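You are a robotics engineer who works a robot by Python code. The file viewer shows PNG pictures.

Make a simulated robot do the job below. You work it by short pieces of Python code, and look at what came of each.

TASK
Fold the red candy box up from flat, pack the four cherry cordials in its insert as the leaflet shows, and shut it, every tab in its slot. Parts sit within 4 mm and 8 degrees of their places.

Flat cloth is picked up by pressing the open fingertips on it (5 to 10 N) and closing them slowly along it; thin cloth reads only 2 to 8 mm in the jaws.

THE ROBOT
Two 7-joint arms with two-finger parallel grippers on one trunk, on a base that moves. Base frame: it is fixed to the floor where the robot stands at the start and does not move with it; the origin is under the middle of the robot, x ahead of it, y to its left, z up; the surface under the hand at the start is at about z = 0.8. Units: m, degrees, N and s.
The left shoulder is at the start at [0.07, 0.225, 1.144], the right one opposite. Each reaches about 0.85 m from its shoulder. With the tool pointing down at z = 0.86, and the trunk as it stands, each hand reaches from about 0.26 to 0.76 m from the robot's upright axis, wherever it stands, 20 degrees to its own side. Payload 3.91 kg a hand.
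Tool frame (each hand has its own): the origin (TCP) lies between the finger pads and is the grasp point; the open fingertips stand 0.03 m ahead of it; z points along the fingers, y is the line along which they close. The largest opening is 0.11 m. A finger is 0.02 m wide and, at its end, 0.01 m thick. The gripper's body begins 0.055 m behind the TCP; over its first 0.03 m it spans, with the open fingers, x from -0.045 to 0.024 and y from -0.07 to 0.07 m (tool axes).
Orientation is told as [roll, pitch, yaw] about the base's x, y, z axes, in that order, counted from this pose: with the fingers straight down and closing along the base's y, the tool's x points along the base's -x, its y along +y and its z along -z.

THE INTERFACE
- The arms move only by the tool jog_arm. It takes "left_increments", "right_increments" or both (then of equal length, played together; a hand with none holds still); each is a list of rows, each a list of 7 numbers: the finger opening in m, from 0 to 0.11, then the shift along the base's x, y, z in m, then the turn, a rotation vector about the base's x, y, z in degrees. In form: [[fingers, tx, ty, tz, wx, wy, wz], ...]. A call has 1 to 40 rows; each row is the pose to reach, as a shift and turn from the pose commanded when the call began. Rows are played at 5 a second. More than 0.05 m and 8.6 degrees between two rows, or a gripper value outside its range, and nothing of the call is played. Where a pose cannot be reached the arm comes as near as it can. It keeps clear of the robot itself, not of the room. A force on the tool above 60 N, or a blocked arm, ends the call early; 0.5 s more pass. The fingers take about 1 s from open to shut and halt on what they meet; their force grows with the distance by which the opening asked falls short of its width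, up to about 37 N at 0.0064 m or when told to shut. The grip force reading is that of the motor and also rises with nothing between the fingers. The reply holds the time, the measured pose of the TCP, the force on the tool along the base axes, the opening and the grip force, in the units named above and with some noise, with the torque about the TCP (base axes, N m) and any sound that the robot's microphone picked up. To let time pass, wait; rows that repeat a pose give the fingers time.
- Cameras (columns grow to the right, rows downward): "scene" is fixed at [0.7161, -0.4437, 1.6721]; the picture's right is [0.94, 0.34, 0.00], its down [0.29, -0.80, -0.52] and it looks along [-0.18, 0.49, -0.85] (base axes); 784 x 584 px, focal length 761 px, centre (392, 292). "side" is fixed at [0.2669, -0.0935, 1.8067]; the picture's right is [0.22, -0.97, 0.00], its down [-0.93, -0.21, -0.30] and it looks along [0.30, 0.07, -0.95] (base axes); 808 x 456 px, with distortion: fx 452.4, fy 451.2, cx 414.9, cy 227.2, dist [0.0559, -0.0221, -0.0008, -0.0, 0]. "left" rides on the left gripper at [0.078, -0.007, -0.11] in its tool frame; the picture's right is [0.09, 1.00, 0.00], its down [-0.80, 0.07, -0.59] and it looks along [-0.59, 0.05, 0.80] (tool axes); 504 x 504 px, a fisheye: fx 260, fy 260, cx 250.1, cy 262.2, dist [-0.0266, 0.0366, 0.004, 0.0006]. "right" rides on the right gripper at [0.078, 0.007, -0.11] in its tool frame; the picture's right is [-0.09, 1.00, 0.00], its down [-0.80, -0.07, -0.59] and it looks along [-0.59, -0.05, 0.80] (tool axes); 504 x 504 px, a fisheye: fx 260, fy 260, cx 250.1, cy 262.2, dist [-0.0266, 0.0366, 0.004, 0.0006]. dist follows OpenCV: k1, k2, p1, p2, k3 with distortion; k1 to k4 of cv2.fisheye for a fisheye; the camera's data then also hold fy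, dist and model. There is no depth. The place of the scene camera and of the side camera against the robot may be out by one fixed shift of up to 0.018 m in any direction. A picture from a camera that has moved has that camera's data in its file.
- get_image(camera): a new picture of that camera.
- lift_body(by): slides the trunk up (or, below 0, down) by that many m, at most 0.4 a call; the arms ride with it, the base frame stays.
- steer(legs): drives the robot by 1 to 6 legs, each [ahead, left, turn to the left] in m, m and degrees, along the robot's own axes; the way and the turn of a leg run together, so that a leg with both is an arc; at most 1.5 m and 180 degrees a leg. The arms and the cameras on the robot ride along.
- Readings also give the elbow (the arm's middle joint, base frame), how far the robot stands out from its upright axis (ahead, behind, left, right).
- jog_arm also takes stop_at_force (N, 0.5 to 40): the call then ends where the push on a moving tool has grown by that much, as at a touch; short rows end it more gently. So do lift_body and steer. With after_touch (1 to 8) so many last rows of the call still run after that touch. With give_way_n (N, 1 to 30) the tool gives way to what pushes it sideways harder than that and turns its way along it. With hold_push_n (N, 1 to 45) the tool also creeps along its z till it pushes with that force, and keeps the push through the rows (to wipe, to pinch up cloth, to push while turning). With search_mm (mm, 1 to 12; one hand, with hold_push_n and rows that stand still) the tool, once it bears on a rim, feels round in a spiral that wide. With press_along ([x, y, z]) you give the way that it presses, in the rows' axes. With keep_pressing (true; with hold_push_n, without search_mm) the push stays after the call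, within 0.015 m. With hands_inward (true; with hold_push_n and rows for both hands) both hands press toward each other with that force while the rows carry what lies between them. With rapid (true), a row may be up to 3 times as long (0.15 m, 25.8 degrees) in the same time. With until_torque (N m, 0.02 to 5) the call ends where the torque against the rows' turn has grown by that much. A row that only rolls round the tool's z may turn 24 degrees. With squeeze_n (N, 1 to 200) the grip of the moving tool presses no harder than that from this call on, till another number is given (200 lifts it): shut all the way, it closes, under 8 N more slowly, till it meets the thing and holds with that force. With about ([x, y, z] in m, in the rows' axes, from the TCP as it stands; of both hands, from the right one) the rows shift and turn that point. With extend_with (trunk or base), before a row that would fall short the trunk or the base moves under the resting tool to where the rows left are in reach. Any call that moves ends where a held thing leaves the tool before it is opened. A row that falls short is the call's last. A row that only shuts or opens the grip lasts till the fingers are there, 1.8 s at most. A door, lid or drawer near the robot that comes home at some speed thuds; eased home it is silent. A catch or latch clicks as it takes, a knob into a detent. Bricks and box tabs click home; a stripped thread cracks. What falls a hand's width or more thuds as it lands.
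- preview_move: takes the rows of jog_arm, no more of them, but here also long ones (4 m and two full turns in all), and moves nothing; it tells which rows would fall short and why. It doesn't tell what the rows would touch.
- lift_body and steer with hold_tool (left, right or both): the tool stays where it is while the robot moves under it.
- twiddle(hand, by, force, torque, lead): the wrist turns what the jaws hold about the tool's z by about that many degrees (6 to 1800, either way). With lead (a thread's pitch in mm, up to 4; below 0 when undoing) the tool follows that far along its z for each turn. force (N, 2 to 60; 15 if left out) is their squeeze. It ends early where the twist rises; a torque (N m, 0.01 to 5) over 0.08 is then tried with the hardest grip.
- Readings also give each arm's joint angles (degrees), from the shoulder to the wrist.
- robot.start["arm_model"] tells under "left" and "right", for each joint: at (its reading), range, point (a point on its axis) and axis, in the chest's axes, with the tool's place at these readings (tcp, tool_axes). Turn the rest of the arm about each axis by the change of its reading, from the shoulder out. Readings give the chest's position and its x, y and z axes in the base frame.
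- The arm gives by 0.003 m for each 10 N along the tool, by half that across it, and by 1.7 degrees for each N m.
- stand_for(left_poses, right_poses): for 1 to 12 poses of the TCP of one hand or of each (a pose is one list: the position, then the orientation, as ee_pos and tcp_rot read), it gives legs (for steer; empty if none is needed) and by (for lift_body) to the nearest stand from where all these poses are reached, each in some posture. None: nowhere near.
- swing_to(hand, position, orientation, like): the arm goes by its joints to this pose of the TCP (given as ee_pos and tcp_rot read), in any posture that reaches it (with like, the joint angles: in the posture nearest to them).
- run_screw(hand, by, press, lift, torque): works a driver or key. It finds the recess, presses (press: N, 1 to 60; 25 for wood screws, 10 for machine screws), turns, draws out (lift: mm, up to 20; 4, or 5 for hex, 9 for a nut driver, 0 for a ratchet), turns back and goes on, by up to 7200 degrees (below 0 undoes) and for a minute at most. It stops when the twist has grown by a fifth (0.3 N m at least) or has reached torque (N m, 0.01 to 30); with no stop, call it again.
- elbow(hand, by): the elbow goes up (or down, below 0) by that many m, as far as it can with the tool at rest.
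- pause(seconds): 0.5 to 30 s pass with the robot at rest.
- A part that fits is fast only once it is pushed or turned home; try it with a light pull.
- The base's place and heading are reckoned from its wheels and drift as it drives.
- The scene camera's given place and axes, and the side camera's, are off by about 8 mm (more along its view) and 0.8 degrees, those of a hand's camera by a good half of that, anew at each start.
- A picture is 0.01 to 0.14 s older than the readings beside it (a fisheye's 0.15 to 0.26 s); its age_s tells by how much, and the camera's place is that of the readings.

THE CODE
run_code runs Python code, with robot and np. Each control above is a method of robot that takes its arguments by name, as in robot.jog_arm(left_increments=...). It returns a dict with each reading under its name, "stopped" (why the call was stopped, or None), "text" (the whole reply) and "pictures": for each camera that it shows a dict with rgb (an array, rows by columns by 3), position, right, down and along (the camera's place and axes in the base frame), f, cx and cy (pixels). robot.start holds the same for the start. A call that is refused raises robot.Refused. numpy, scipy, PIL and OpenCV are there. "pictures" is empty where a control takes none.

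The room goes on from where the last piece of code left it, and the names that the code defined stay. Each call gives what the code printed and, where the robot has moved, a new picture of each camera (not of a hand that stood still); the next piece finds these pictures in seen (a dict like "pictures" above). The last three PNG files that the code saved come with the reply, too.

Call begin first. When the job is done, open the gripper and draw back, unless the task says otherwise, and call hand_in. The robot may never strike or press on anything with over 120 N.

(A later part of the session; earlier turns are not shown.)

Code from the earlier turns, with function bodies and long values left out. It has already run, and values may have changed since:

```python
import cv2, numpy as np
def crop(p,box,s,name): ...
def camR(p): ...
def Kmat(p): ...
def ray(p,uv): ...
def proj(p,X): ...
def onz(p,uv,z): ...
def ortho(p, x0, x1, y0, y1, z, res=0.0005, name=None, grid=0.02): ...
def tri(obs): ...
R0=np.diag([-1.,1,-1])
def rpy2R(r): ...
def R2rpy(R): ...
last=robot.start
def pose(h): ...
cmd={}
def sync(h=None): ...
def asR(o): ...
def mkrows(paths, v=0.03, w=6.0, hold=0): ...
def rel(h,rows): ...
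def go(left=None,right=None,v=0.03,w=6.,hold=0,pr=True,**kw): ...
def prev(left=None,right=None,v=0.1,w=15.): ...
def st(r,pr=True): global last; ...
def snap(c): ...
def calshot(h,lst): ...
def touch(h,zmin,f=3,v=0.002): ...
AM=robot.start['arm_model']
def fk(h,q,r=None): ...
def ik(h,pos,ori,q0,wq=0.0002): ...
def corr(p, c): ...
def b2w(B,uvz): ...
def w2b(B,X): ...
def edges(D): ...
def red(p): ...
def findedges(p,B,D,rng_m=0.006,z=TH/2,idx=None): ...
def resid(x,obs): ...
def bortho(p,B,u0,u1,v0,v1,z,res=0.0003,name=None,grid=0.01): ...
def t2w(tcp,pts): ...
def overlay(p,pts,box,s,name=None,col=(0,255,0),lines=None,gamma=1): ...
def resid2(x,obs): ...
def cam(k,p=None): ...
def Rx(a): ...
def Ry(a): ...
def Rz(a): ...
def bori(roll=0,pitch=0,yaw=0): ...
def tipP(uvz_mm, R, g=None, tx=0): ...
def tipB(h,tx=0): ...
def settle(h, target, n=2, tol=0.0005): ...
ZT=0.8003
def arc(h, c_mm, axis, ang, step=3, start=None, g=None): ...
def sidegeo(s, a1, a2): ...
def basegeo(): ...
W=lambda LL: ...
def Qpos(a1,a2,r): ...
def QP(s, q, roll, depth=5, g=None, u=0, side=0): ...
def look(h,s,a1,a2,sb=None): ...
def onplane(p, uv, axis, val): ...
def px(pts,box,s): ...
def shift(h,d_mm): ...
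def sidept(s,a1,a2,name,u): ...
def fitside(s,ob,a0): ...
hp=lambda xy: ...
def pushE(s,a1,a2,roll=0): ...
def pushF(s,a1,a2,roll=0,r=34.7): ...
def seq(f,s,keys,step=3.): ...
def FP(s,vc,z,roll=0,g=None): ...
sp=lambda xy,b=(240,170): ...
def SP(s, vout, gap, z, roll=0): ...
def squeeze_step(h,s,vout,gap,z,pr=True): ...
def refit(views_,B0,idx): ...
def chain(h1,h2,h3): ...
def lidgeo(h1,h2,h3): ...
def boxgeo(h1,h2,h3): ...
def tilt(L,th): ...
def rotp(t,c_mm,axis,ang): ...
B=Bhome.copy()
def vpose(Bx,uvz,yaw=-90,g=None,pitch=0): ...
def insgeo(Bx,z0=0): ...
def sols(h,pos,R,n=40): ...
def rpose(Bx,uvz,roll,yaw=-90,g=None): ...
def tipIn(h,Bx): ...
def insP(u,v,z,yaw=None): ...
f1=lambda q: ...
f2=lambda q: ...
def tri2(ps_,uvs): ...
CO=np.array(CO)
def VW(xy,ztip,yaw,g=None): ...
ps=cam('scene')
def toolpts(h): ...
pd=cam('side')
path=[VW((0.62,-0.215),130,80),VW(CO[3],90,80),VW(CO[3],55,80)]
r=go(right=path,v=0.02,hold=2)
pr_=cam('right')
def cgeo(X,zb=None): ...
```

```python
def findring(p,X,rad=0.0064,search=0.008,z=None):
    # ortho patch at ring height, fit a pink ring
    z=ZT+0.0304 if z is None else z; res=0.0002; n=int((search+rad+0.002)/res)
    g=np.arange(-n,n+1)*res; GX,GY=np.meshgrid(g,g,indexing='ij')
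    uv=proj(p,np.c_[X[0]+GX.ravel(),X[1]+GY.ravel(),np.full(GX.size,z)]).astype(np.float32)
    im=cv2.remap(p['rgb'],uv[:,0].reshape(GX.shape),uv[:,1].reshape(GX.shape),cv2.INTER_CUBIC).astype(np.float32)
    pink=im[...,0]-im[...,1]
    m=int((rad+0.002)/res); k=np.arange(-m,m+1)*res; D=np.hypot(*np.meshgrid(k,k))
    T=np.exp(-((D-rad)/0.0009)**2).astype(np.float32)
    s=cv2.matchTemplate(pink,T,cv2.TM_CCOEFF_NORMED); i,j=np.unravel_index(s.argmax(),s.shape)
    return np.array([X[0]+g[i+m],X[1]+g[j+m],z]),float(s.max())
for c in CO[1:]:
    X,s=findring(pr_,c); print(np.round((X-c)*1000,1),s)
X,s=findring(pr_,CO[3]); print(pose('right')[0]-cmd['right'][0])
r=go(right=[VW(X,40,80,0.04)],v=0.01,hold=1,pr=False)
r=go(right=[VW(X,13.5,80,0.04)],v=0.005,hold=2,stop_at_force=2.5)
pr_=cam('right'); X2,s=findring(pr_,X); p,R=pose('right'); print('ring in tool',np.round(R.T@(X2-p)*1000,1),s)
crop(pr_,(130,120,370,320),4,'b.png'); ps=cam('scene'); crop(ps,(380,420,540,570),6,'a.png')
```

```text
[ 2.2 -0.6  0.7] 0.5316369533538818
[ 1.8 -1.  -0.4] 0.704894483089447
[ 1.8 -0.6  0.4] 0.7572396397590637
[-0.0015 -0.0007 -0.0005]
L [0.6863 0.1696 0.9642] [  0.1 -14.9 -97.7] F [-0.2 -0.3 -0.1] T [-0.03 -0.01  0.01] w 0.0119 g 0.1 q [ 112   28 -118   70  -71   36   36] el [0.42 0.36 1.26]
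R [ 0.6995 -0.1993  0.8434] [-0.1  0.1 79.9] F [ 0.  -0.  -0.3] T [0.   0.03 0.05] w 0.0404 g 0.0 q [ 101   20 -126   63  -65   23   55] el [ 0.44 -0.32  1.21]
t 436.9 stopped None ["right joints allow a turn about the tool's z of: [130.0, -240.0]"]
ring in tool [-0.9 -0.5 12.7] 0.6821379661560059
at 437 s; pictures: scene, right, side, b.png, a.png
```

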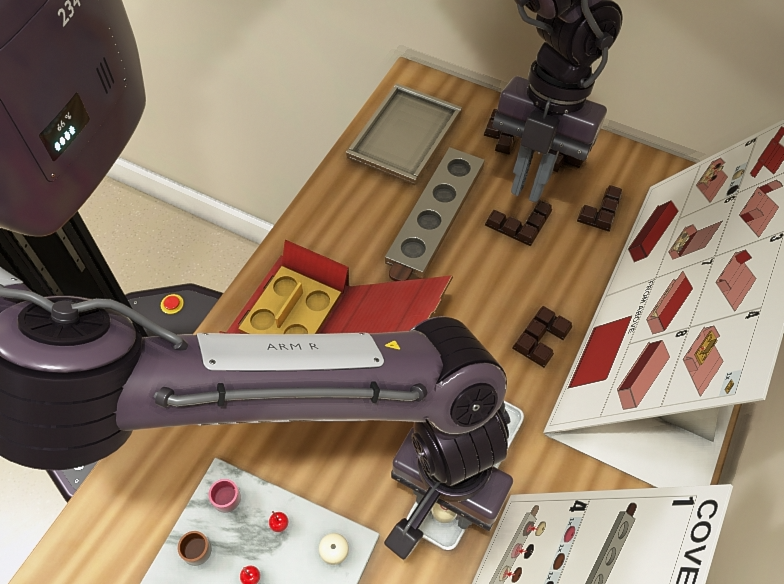

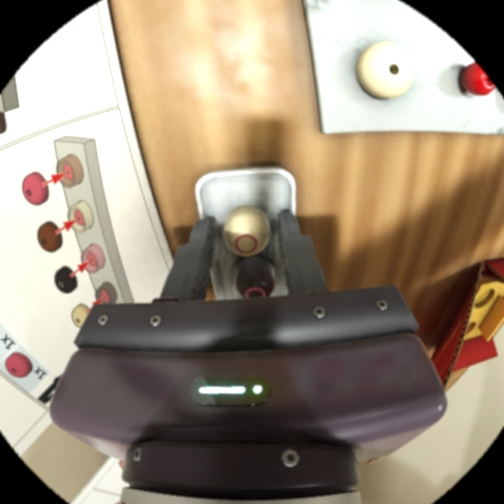

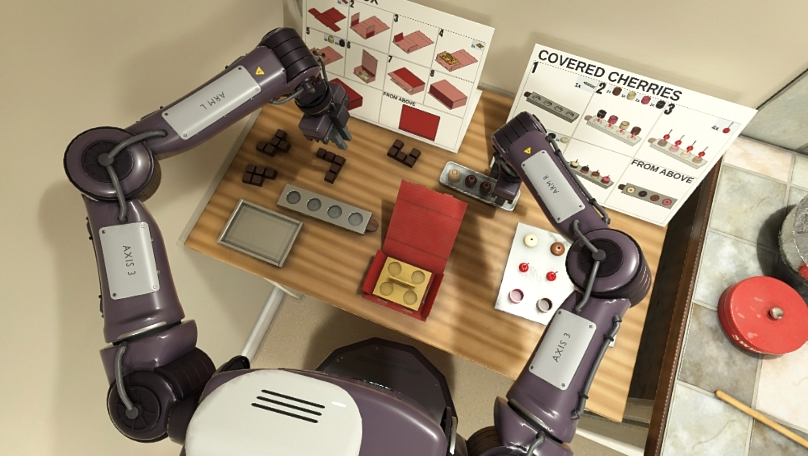

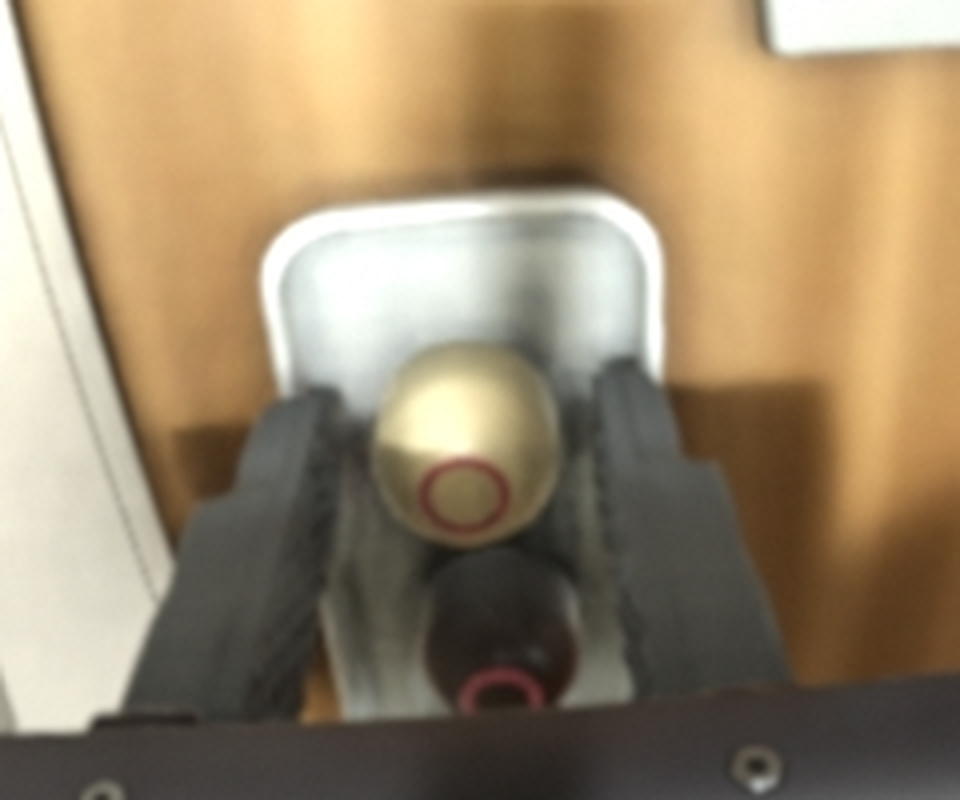

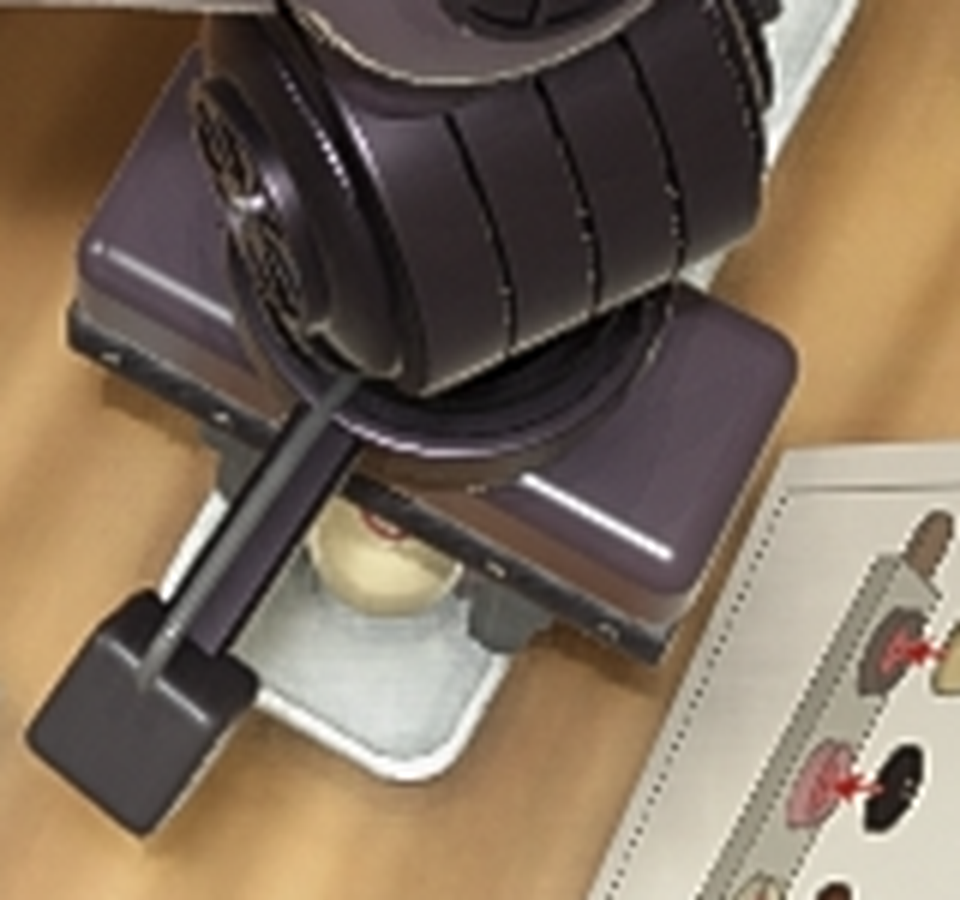

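```python
r=go(right=[(None,None,0.0)],hold=4,squeeze_n=5)
pr_=cam('right'); X2,s=findring(pr_,X); p,R=pose('right'); print('ring in tool',np.round(R.T@(X2-p)*1000,1),s)
crop(pr_,(130,120,370,320),4,'a.png')
if 0.026<r['right_grip_width']<0.032:
    r=go(right=[VW(X,25,80)],v=0.004,pr=False)
    r=go(right=[VW(X,70,80)],v=0.012,hold=2)
    pr_=cam('right'); p,R=pose('right'); X2,s=findring(pr_,p,z=p[2]-0.0127); print('ring in tool',np.round(R.T@(X2-p)*1000,1),s)
    crop(pr_,(130,120,370,320),4,'b.png')
```

```text
L [0.6862 0.1697 0.9644] [  0.1 -14.9 -97.7] F [ 0.1  0.1 -0. ] T [-0.03 -0.04  0.02] w 0.0119 g 0.1 q [ 112   28 -118   70  -71   36   36] el [0.42 0.35 1.25]
R [ 0.7014 -0.1989  0.8442] [ 0.2  0.2 79.8] F [-0.1  0.1  0.6] T [0.01 0.02 0.  ] w 0.0282 g 4.7 q [ 101   20 -126   62  -66   24   55] el [ 0.44 -0.31  1.21]
t 439.5 stopped None ["right joints allow a turn about the tool's z of: [130.0, -240.0]"]
ring in tool [-1.2 -0.2 13.5] 0.7308729887008667
L [0.6865 0.1696 0.9643] [  0.1 -14.9 -97.7] F [-0.1  0.3  0.1] T [-0.02  0.    0.01] w 0.0119 g 0.1 q [ 112   28 -118   70  -71   36   36] el [0.42 0.35 1.26]
R [ 0.7009 -0.1988  0.8994] [ 0.1  0.1 79.8] F [ 0.  -0.2 -0.1] T [-0.02  0.03  0.02] w 0.0282 g 4.6 q [ 107   21 -124   65  -71   26   53] el [ 0.43 -0.32  1.23]
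t 441.9 stopped None ["right joints allow a turn about the tool's z of: [120.0, -240.0]"]
ring in tool [ 0.5  0.7 12.7] 0.5869764685630798
at 442 s; pictures: scene, right, side, a.png, b.png
```

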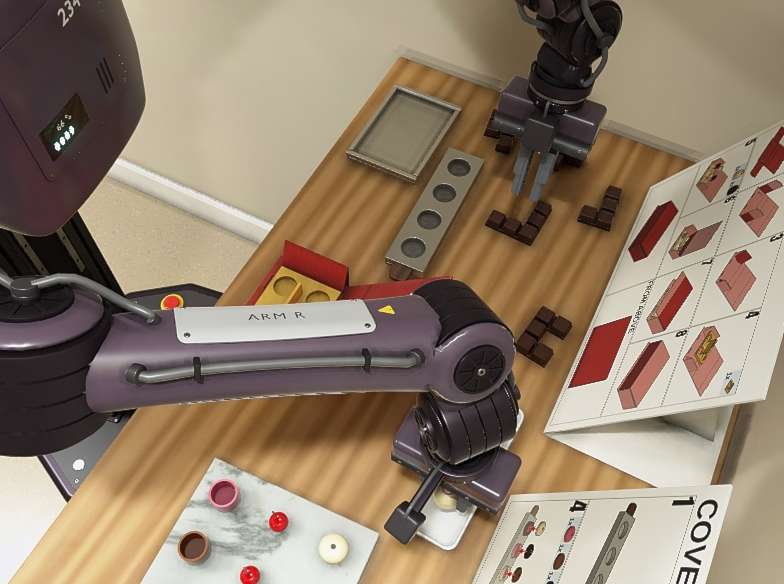

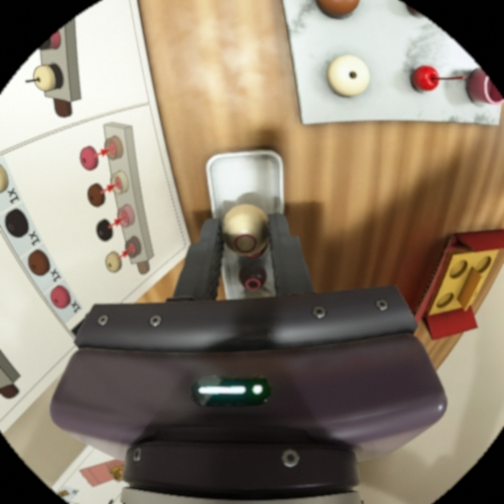

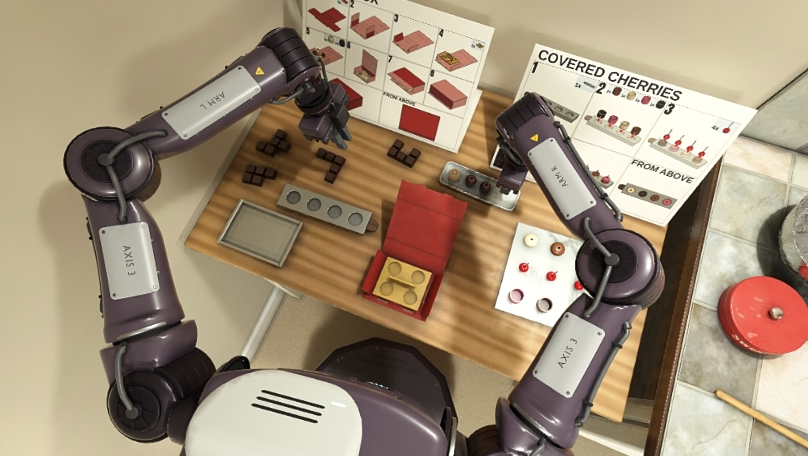

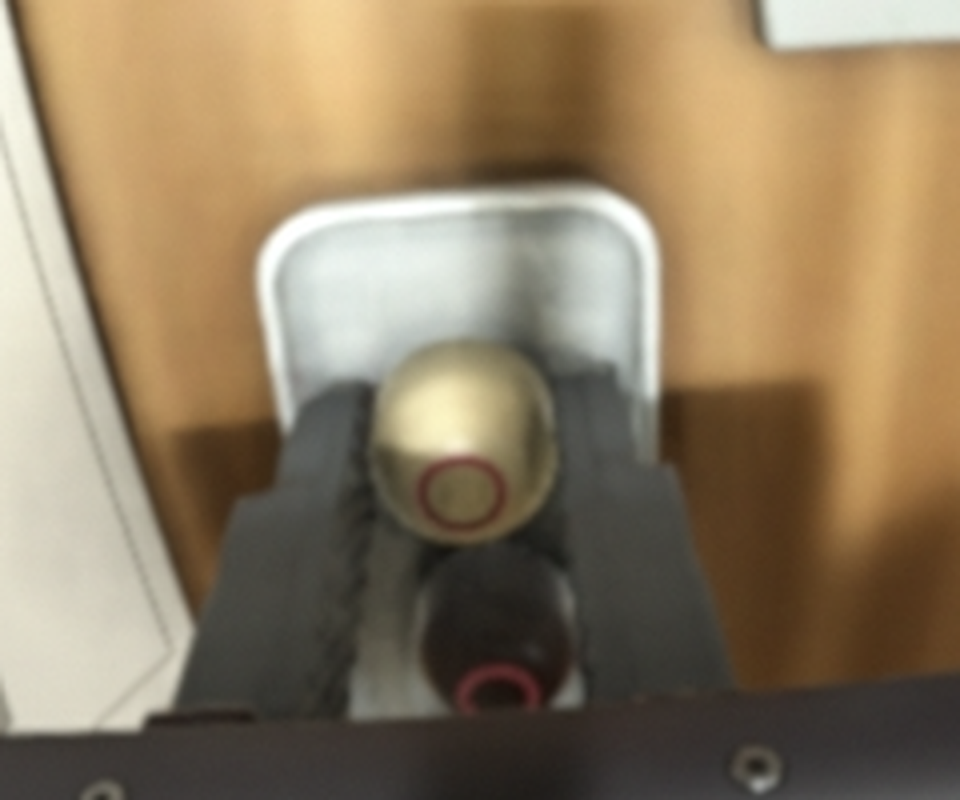

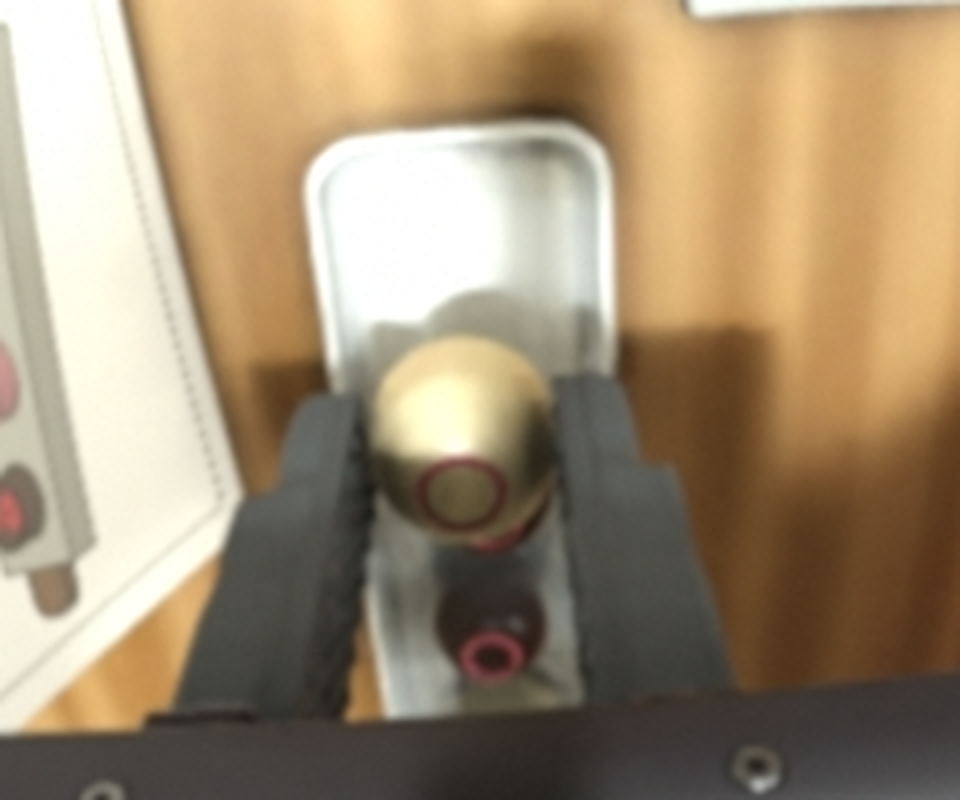

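```python
YB=B[2]+180
def wellxy(su,sv,Bx=None): return b2w(B if Bx is None else Bx,[(su*0.0247,sv*0.0278,0)])[0]
path=[VW((0.62,-0.215),85,95),VW((0.50,-0.19),85,140),VW((0.43,-0.13),85,YB),VW(wellxy(-1,-1),75,YB),VW(wellxy(-1,-1),45,YB)]
prev(right=path)
r=go(right=path,v=0.016,w=5,hold=2)
pr_=cam('right')
overlay(pr_,None,(130,100,370,320),4,'a.png',lines=insgeo(B,0.002))
ps=cam('scene'); pd=cam('side')
crop(pd,(300,20,400,90),10,'c.png'); crop(ps,(680,140,784,230),9,'b.png')
```

```text
every row is in reach
L [0.686  0.1701 0.9644] [  0.1 -15.  -97.7] F [0.1 0.1 0.7] T [ 0.03  0.   -0.02] w 0.0119 g 0.1 q [ 112   28 -118   70  -71   36   36] el [0.41 0.35 1.25]
R [ 0.4085 -0.0459  0.8749] [ -0.1  -0.1 172.1] F [ 0.5  0.  -0.4] T [ 0.   -0.02  0.03] w 0.0282 g 4.9 q [ 115   18 -116  128  -61    8   24] el [ 0.43 -0.3   1.27]
t 448.5 stopped None ["right joints allow a turn about the tool's z of: [150.0, -210.0]"]
at 449 s; pictures: scene, right, side, a.png, c.png, b.png
```

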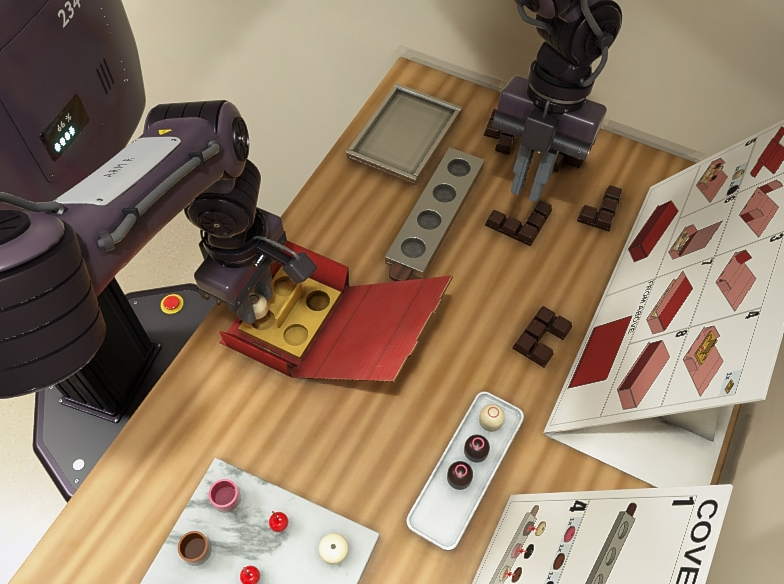

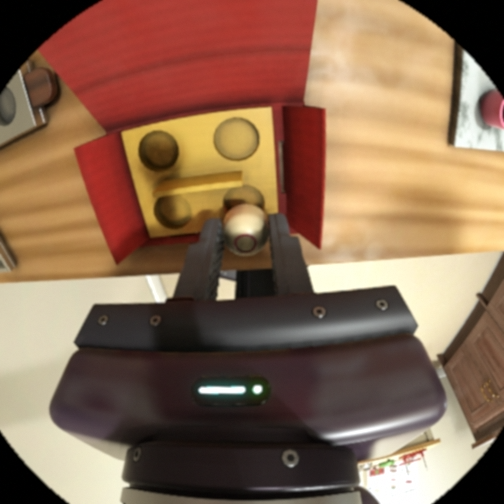

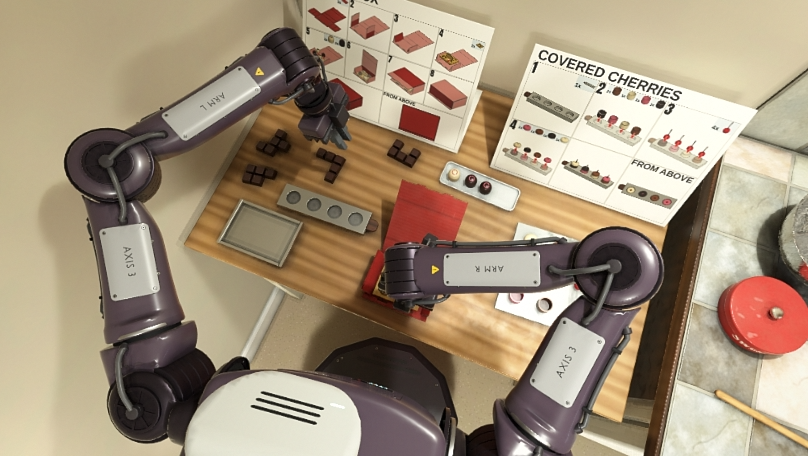

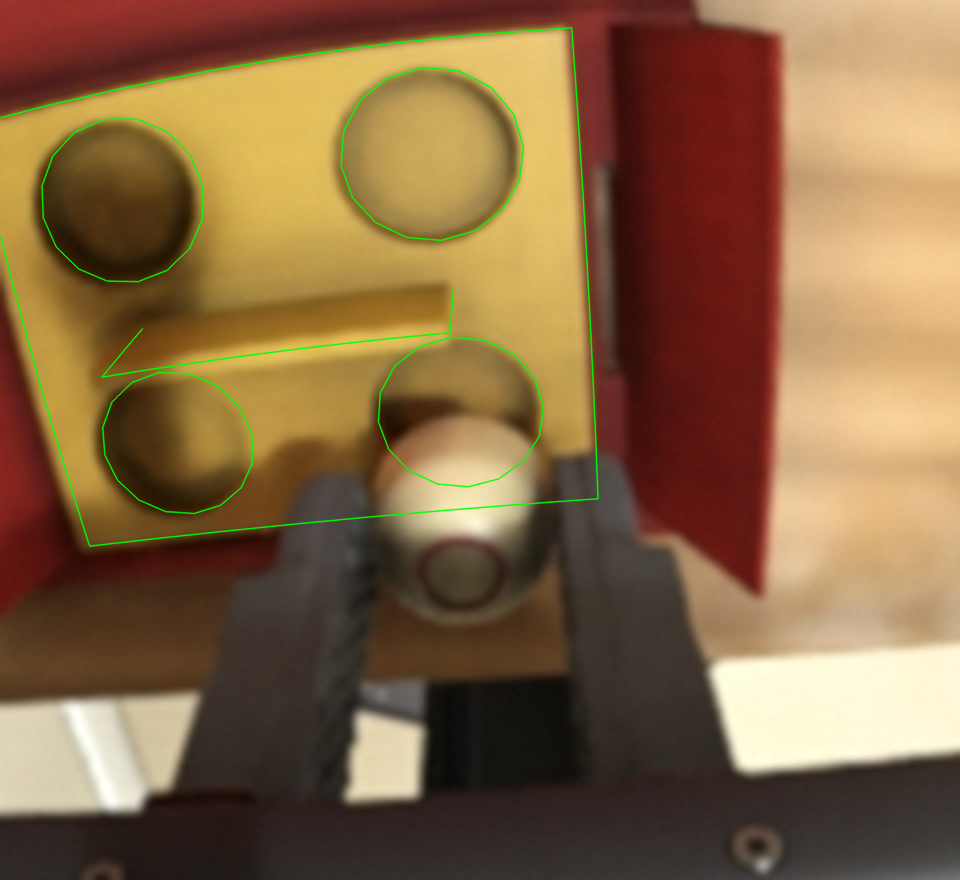

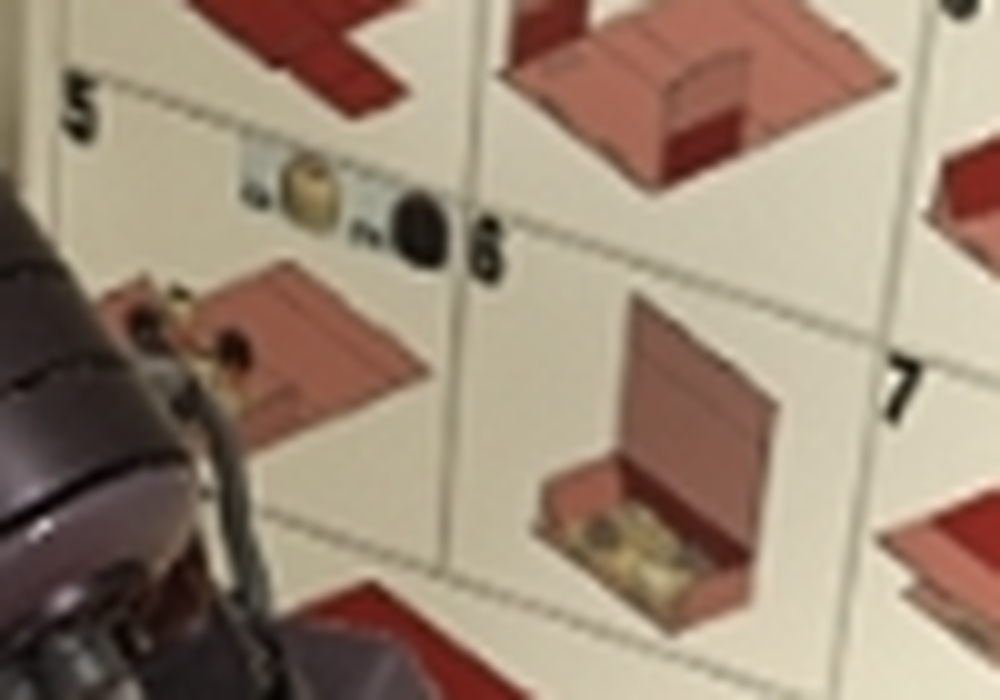

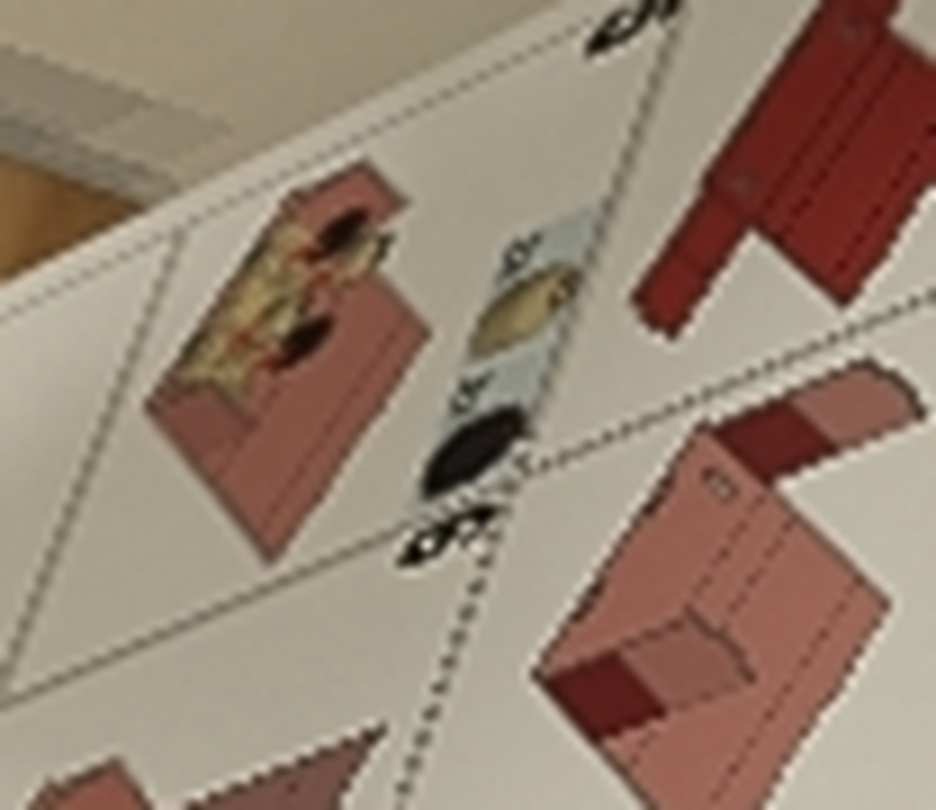

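```python
from scipy.ndimage import map_coordinates, gaussian_filter
def fitins(p,wells,edges='BLR',Bx=None,z=0.010):
    Bx=B if Bx is None else Bx
    im=gaussian_filter(p['rgb'].astype(float),(0.6,0.6,0))
    pts=[];nr=[]
    for su,sv in wells:
        a=np.linspace(0,2*np.pi,40,endpoint=False); n=np.c_[np.cos(a),np.sin(a)]
        pts.append(np.array([su*0.0247,sv*0.0278])+0.0155*n); nr.append(n)
    pts=np.concatenate(pts); nr=np.concatenate(nr)
    def samp(P2):
        uv=proj(p,b2w(Bx,np.c_[P2,np.full(len(P2),z)])); return map_coordinates(np.log(im[...,1]+20),[uv[:,1],uv[:,0]],order=1)
    best=[]
    for du in np.arange(-4,4.01,0.2):
        for dv in np.arange(-4,4.01,0.2):
            d=np.array([du,dv])/1000
            g=samp(pts+d+nr*0.0007)-samp(pts+d-nr*0.0007); best.append((np.mean(np.clip(g,-0.1,0.15)),du,dv))
    best.sort(reverse=True); return np.round(best[0],3)
def camtool(p,h='right'):
    # TCP pose belonging to this picture
    return pose(h)
def aim(su,sv,wells):
    r=robot.get_image(camera='right'); pic=cam('right',r['pictures']['right'])
    if 'right_ee_pos' in r: st(r,False)
    s,du,dv=fitins(pic,wells); t=tipB('right')
    err=np.array([su*24.7+du,sv*27.8+dv])-t[:2]
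    print('fit',s,du,dv,'tip',t,'err',np.round(err,1),'right_ee_pos' in r); return pic,err,(du,dv)
r=go(right=[VW(wellxy(-1,-1),25,YB)],v=0.005,hold=2,stop_at_force=2,pr=False)
pic,err,d=aim(-1,-1,[(1,-1),(1,1),(-1,1)])
pic,err,d=aim(-1,-1,[(1,-1),(1,1),(-1,1)])
Bf=np.r_[b2w(B,[(d[0]/1000,d[1]/1000,0)])[0][:2],B[2]]
overlay(pic,None,(130,100,370,320),4,'a.png',lines=insgeo(Bf,0.002))
crop(pic,(190,170,310,280),8,'b.png')
p,R=pose('right'); X2,s=findring(pic,p,z=p[2]-0.0133); print('ring in tool',np.round(R.T@(X2-p)*1000,1),s)
```

```text
fit 0.145 -0.6 1.6 tip [-27.  -27.8  25.3] err [1.7 1.6] False
fit 0.145 -0.6 1.4 tip [-27.  -27.8  25.3] err [1.7 1.4] False
ring in tool [ 0.2  0.2 13.3] 0.529067873954773
at 450 s; pictures: scene, right, side, a.png, b.png
```

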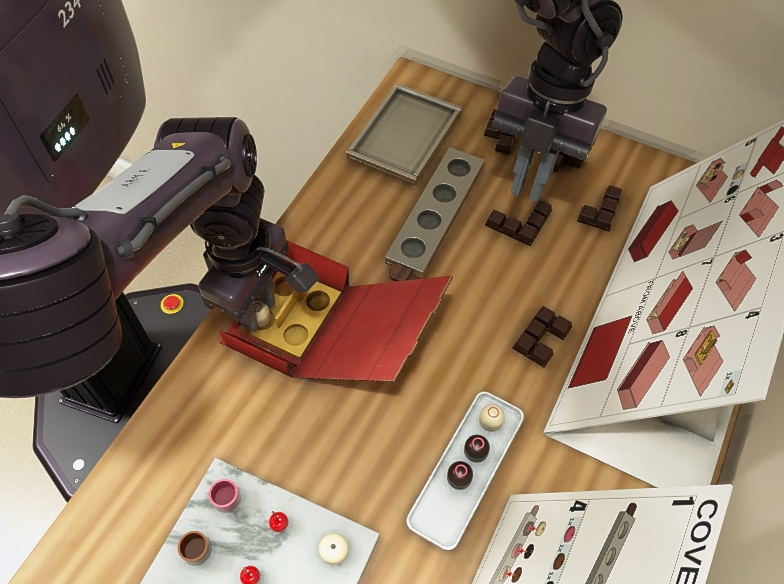

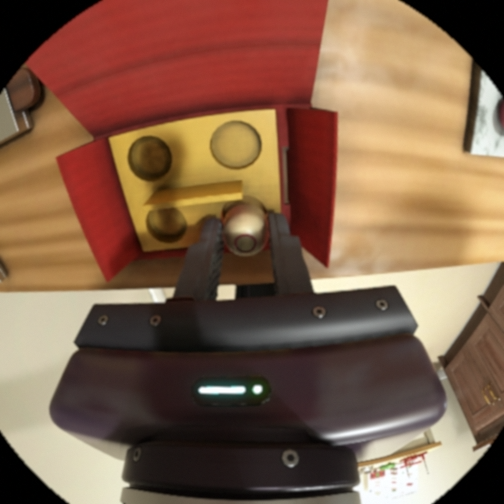

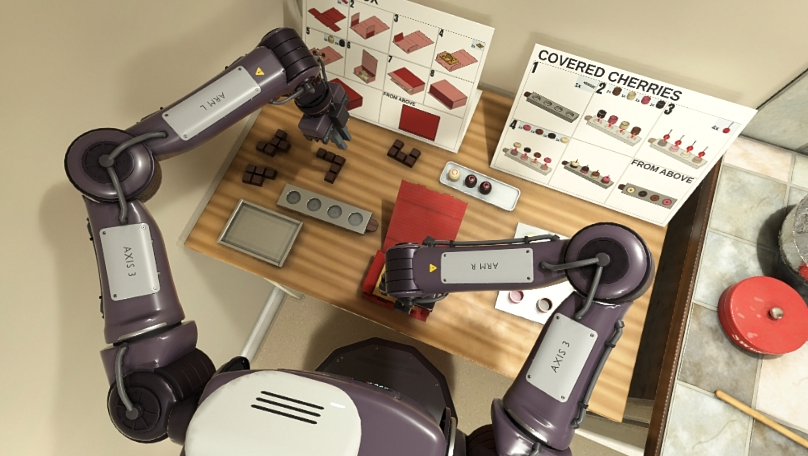

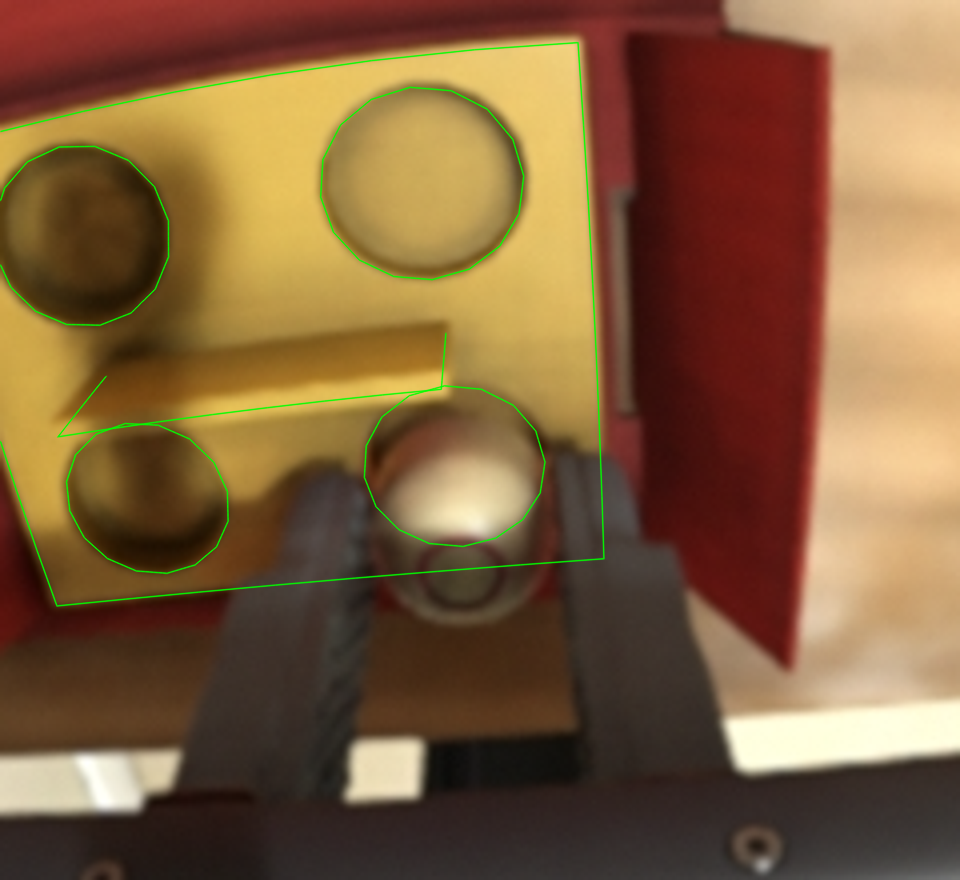

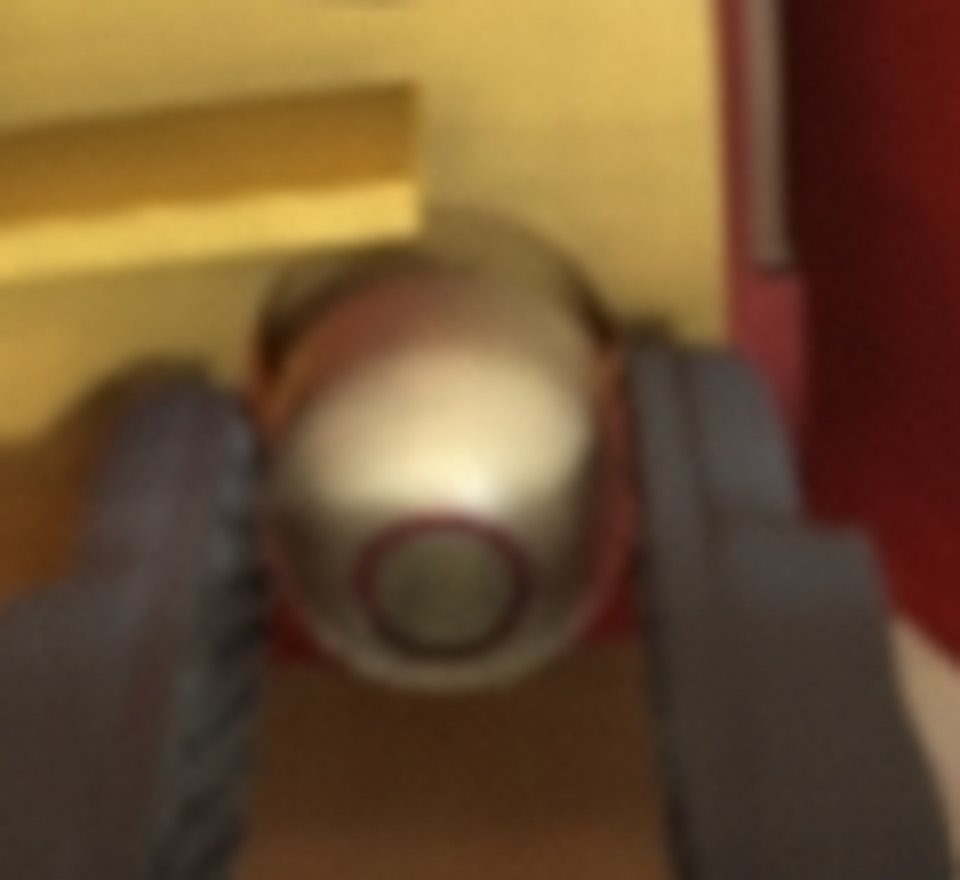

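```python
from scipy.optimize import minimize
def fitins2(p,wells,Bx=None):
    Bx=B if Bx is None else Bx
    im=np.log(gaussian_filter(p['rgb'].astype(float),(0.6,0.6,0))[...,1]+20)
    pts=[];nr=[]
    for su,sv in wells:
        a=np.linspace(0,2*np.pi,40,endpoint=False); n=np.c_[np.cos(a),np.sin(a)]
        pts.append(np.array([su*0.0247,sv*0.0278])+0.0155*n); nr.append(n)
    t=np.linspace(-1,1,25)
    pts.append(np.c_[np.full(25,0.045),t*0.05]); nr.append(np.tile([-1,0],(25,1)))
    for s in(1,-1): pts.append(np.c_[0.017+t*0.026,np.full(25,s*0.0528)]); nr.append(np.tile([0,-s],(25,1)))
    pts=np.concatenate(pts); nr=np.concatenate(nr)
    def sc(x):
        a=np.radians(x[3]); Rm=np.array([[np.cos(a),-np.sin(a)],[np.sin(a),np.cos(a)]])
        def samp(P2):
            uv=proj(p,b2w(Bx,np.c_[P2@Rm.T+x[:2]/1000,np.full(len(P2),x[2]/1000)])); return map_coordinates(im,[uv[:,1],uv[:,0]],order=1)
        g=samp(pts+nr*0.0008)-samp(pts-nr*0.0008); return -np.mean(0.3*np.tanh(g/0.3))
    x0=min(([du,dv,z,0] for du in np.arange(-4,4.1,1) for dv in np.arange(-4,4.1,1) for z in(9,11)),key=lambda x:sc(np.array(x,float)))
    x0=np.array(x0,float)
    s=minimize(sc,x0,method='Nelder-Mead',options=dict(initial_simplex=np.vstack([x0,x0+np.eye(4)*0.7]),xatol=0.02,fatol=1e-5))
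    return s.x,-s.fun
def aim(su,sv,wells):
    pic=cam('right'); x,s=fitins2(pic,wells); t=tipB('right'); a=np.radians(x[3])
    w=np.array([[np.cos(a),-np.sin(a)],[np.sin(a),np.cos(a)]])@np.array([su*24.7,sv*27.8])+x[:2]
    err=w-t[:2]; print('fit',np.round(x,1),round(s,3),'tip',t,'err',np.round(err,1),'tip over rim',round(t[2]-x[2],1))
    Bf=np.r_[b2w(B,[(x[0]/1000,x[1]/1000,0)])[0][:2],B[2]+x[3]]
    overlay(pic,None,(100,100,370,320),3.6,'a.png',lines=insgeo(Bf,x[2]/1000-0.008))
    return pic,err,x
pic,err,x=aim(-1,-1,[(1,-1),(1,1),(-1,1)])
r=go(right=[shift('right',(err[0]-0.2,err[1],-2))],hold=3,pr=False)
pic,err,x=aim(-1,-1,[(1,-1),(1,1),(-1,1)])
crop(pic,(190,170,310,280),8,'b.png')
```

```text
fit [ 0.2  1.1 11.7 -0.1] 0.262 tip [-27.  -27.8  25.3] err [2.5 1.1] tip over rim 13.6
fit [ 1.9  1.  11.5 -0.1] 0.26 tip [-23.9 -28.1  24.7] err [1.  1.4] tip over rim 13.2
at 451 s; pictures: scene, right, side, a.png, b.png
```

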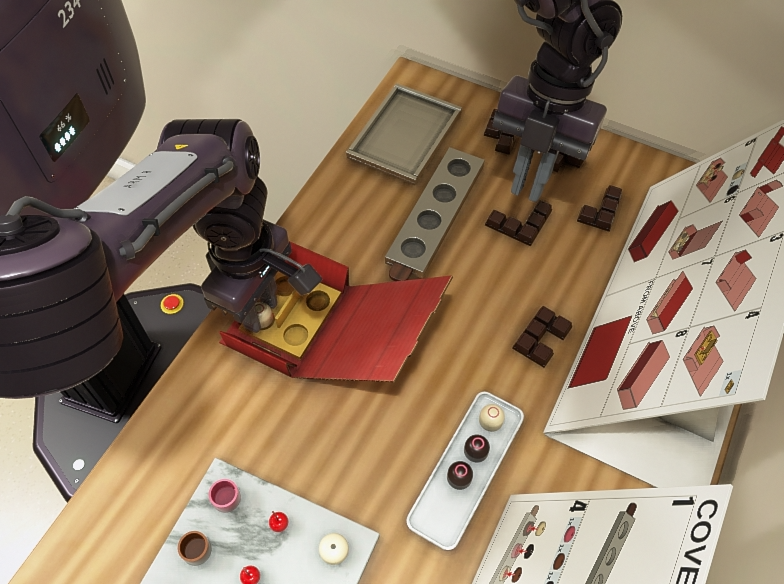

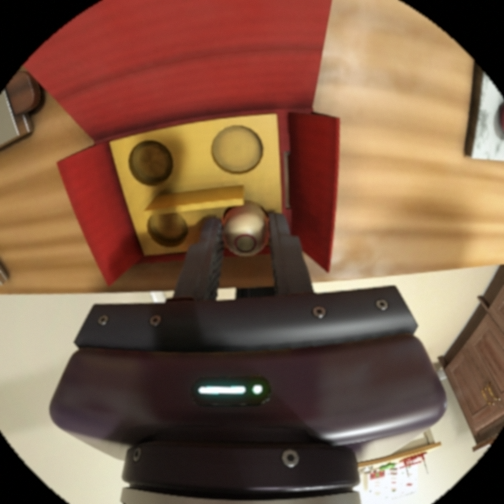

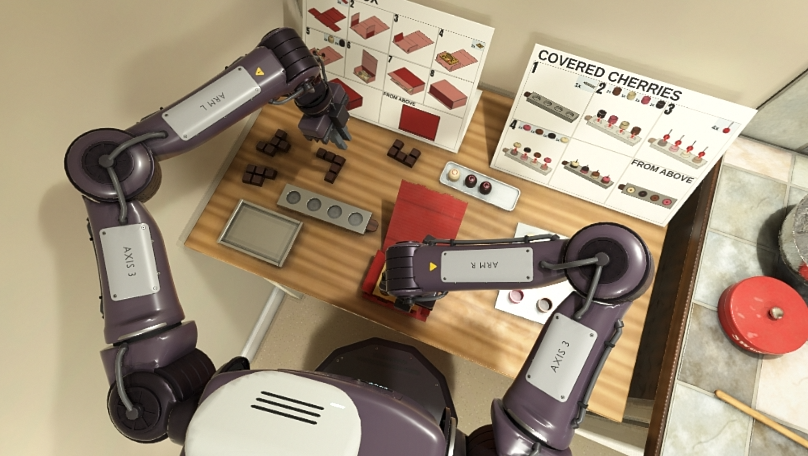

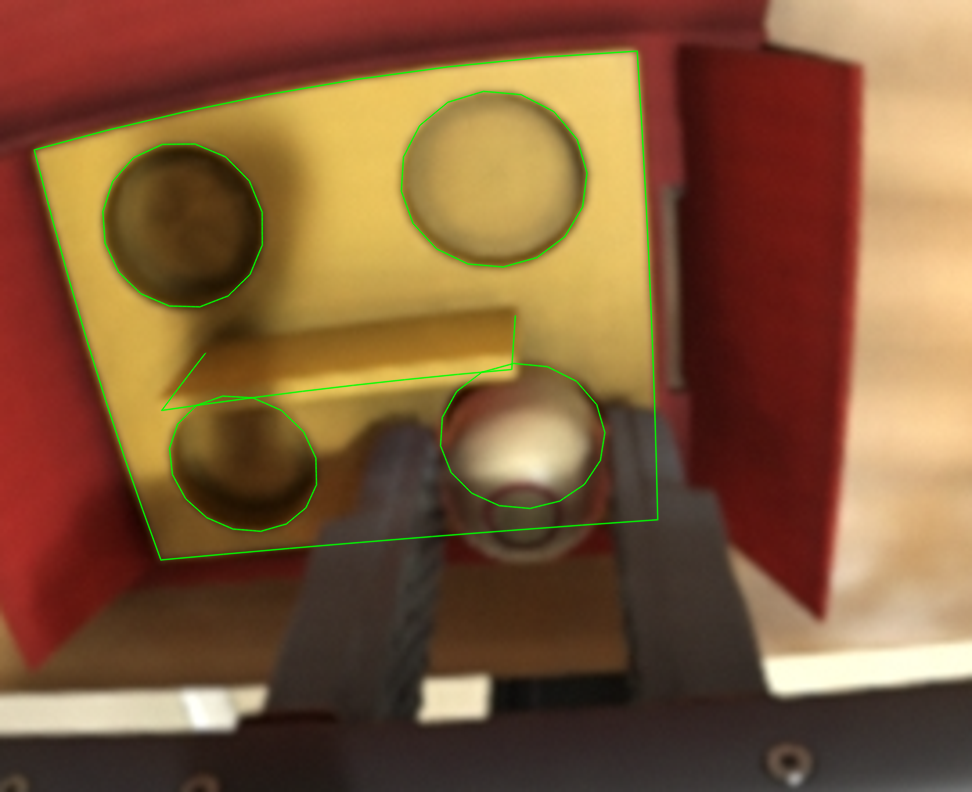

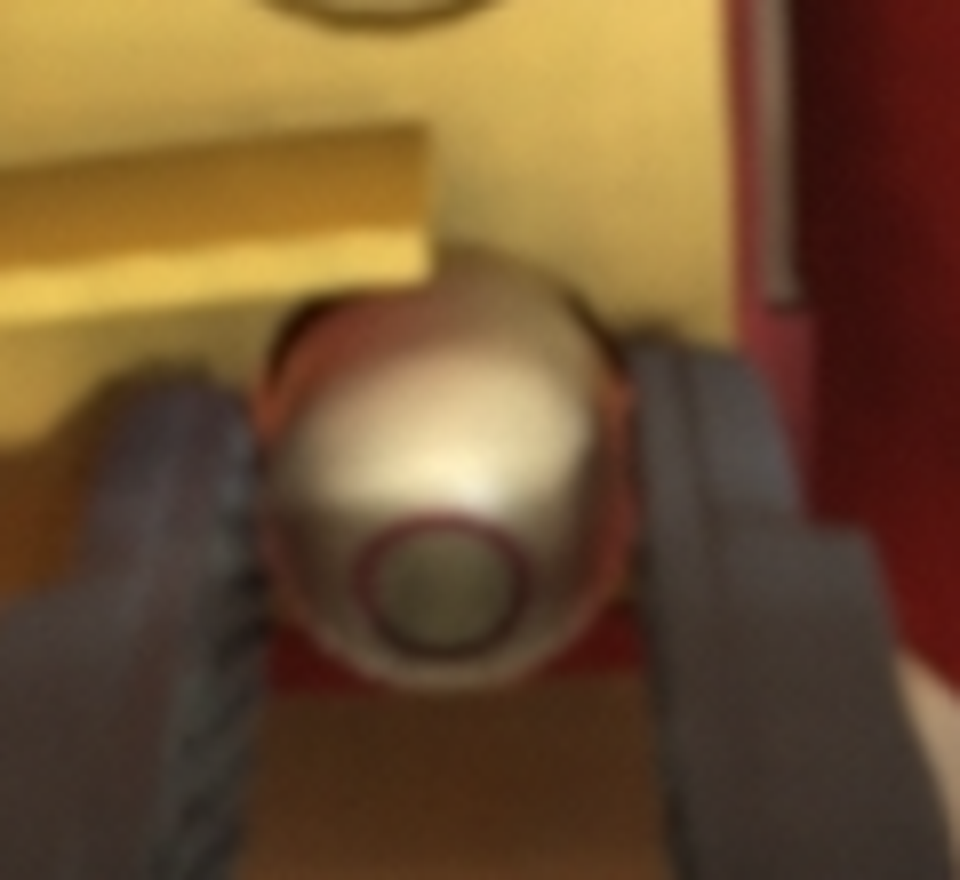

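```python
for i in range(3):
    q=snap('right'); print(q['position'],q['along'],q.get('age_s'))
p,R=pose('right'); print(p+R@np.array([0.078,0.007,-0.11]))
def lower(zs,fmax=0.8,h='right'):
    for z in zs:
        p=cmd[h][0].copy(); p[2]=ZT+z/1000+0.03
        r=go(**{h:[(p,None,None)]},v=0.002,hold=2,pr=False); f=r[h+'_mean force']; print(z,tipB(h),f,r[h+'_torque'],r[h+'_grip_width'])
        if f[2]>fmax: return z
r=go(right=[shift('right',(0.3,0.5,0))],hold=1,pr=False)
z=lower([21,19.5,18,16.5,15.5,14.5,13.5,12.5])
pic,err,x=aim(-1,-1,[(1,-1),(1,1),(-1,1)])
crop(pic,(190,170,310,280),8,'b.png')
```

```text
[ 0.4885 -0.0623  0.9638] [-0.5803  0.1343 -0.8033] 0.219
[ 0.4885 -0.0623  0.9638] [-0.5803  0.1343 -0.8033] 0.219
[ 0.4885 -0.0623  0.9638] [-0.5803  0.1343 -0.8033] 0.219
[ 0.4877 -0.063   0.9649]
21 [-22.1 -26.1  22.4] [0.0, 0.03, -0.48] [0.0, 0.01, -0.02] 0.0282
19.5 [-23.4 -27.   20.1] [0.26, -0.12, 0.19] [0.01, 0.02, -0.01] 0.0282
18 [-23.2 -27.6  19. ] [-0.05, 0.34, -0.25] [-0.02, -0.02, -0.01] 0.0282
16.5 [-24.  -27.6  17.1] [-0.29, 0.4, -0.13] [-0.03, -0.01, 0.02] 0.0282
15.5 [-24.  -27.7  16. ] [-0.14, 0.0, -0.5] [-0.05, 0.0, 0.0] 0.0282
14.5 [-22.6 -27.7  15.4] [0.12, 0.06, -0.64] [0.0, 0.0, 0.01] 0.0282
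13.5 [-22.5 -27.6  15.1] [-0.61, 0.01, 1.1] [0.0, -0.03, -0.01] 0.0282
fit [ 2.3  0.6 12.2 -0.1] 0.26 tip [-22.5 -27.6  15.1] err [0.  0.4] tip over rim 2.9
at 457 s; pictures: scene, right, side, a.png, b.png
```

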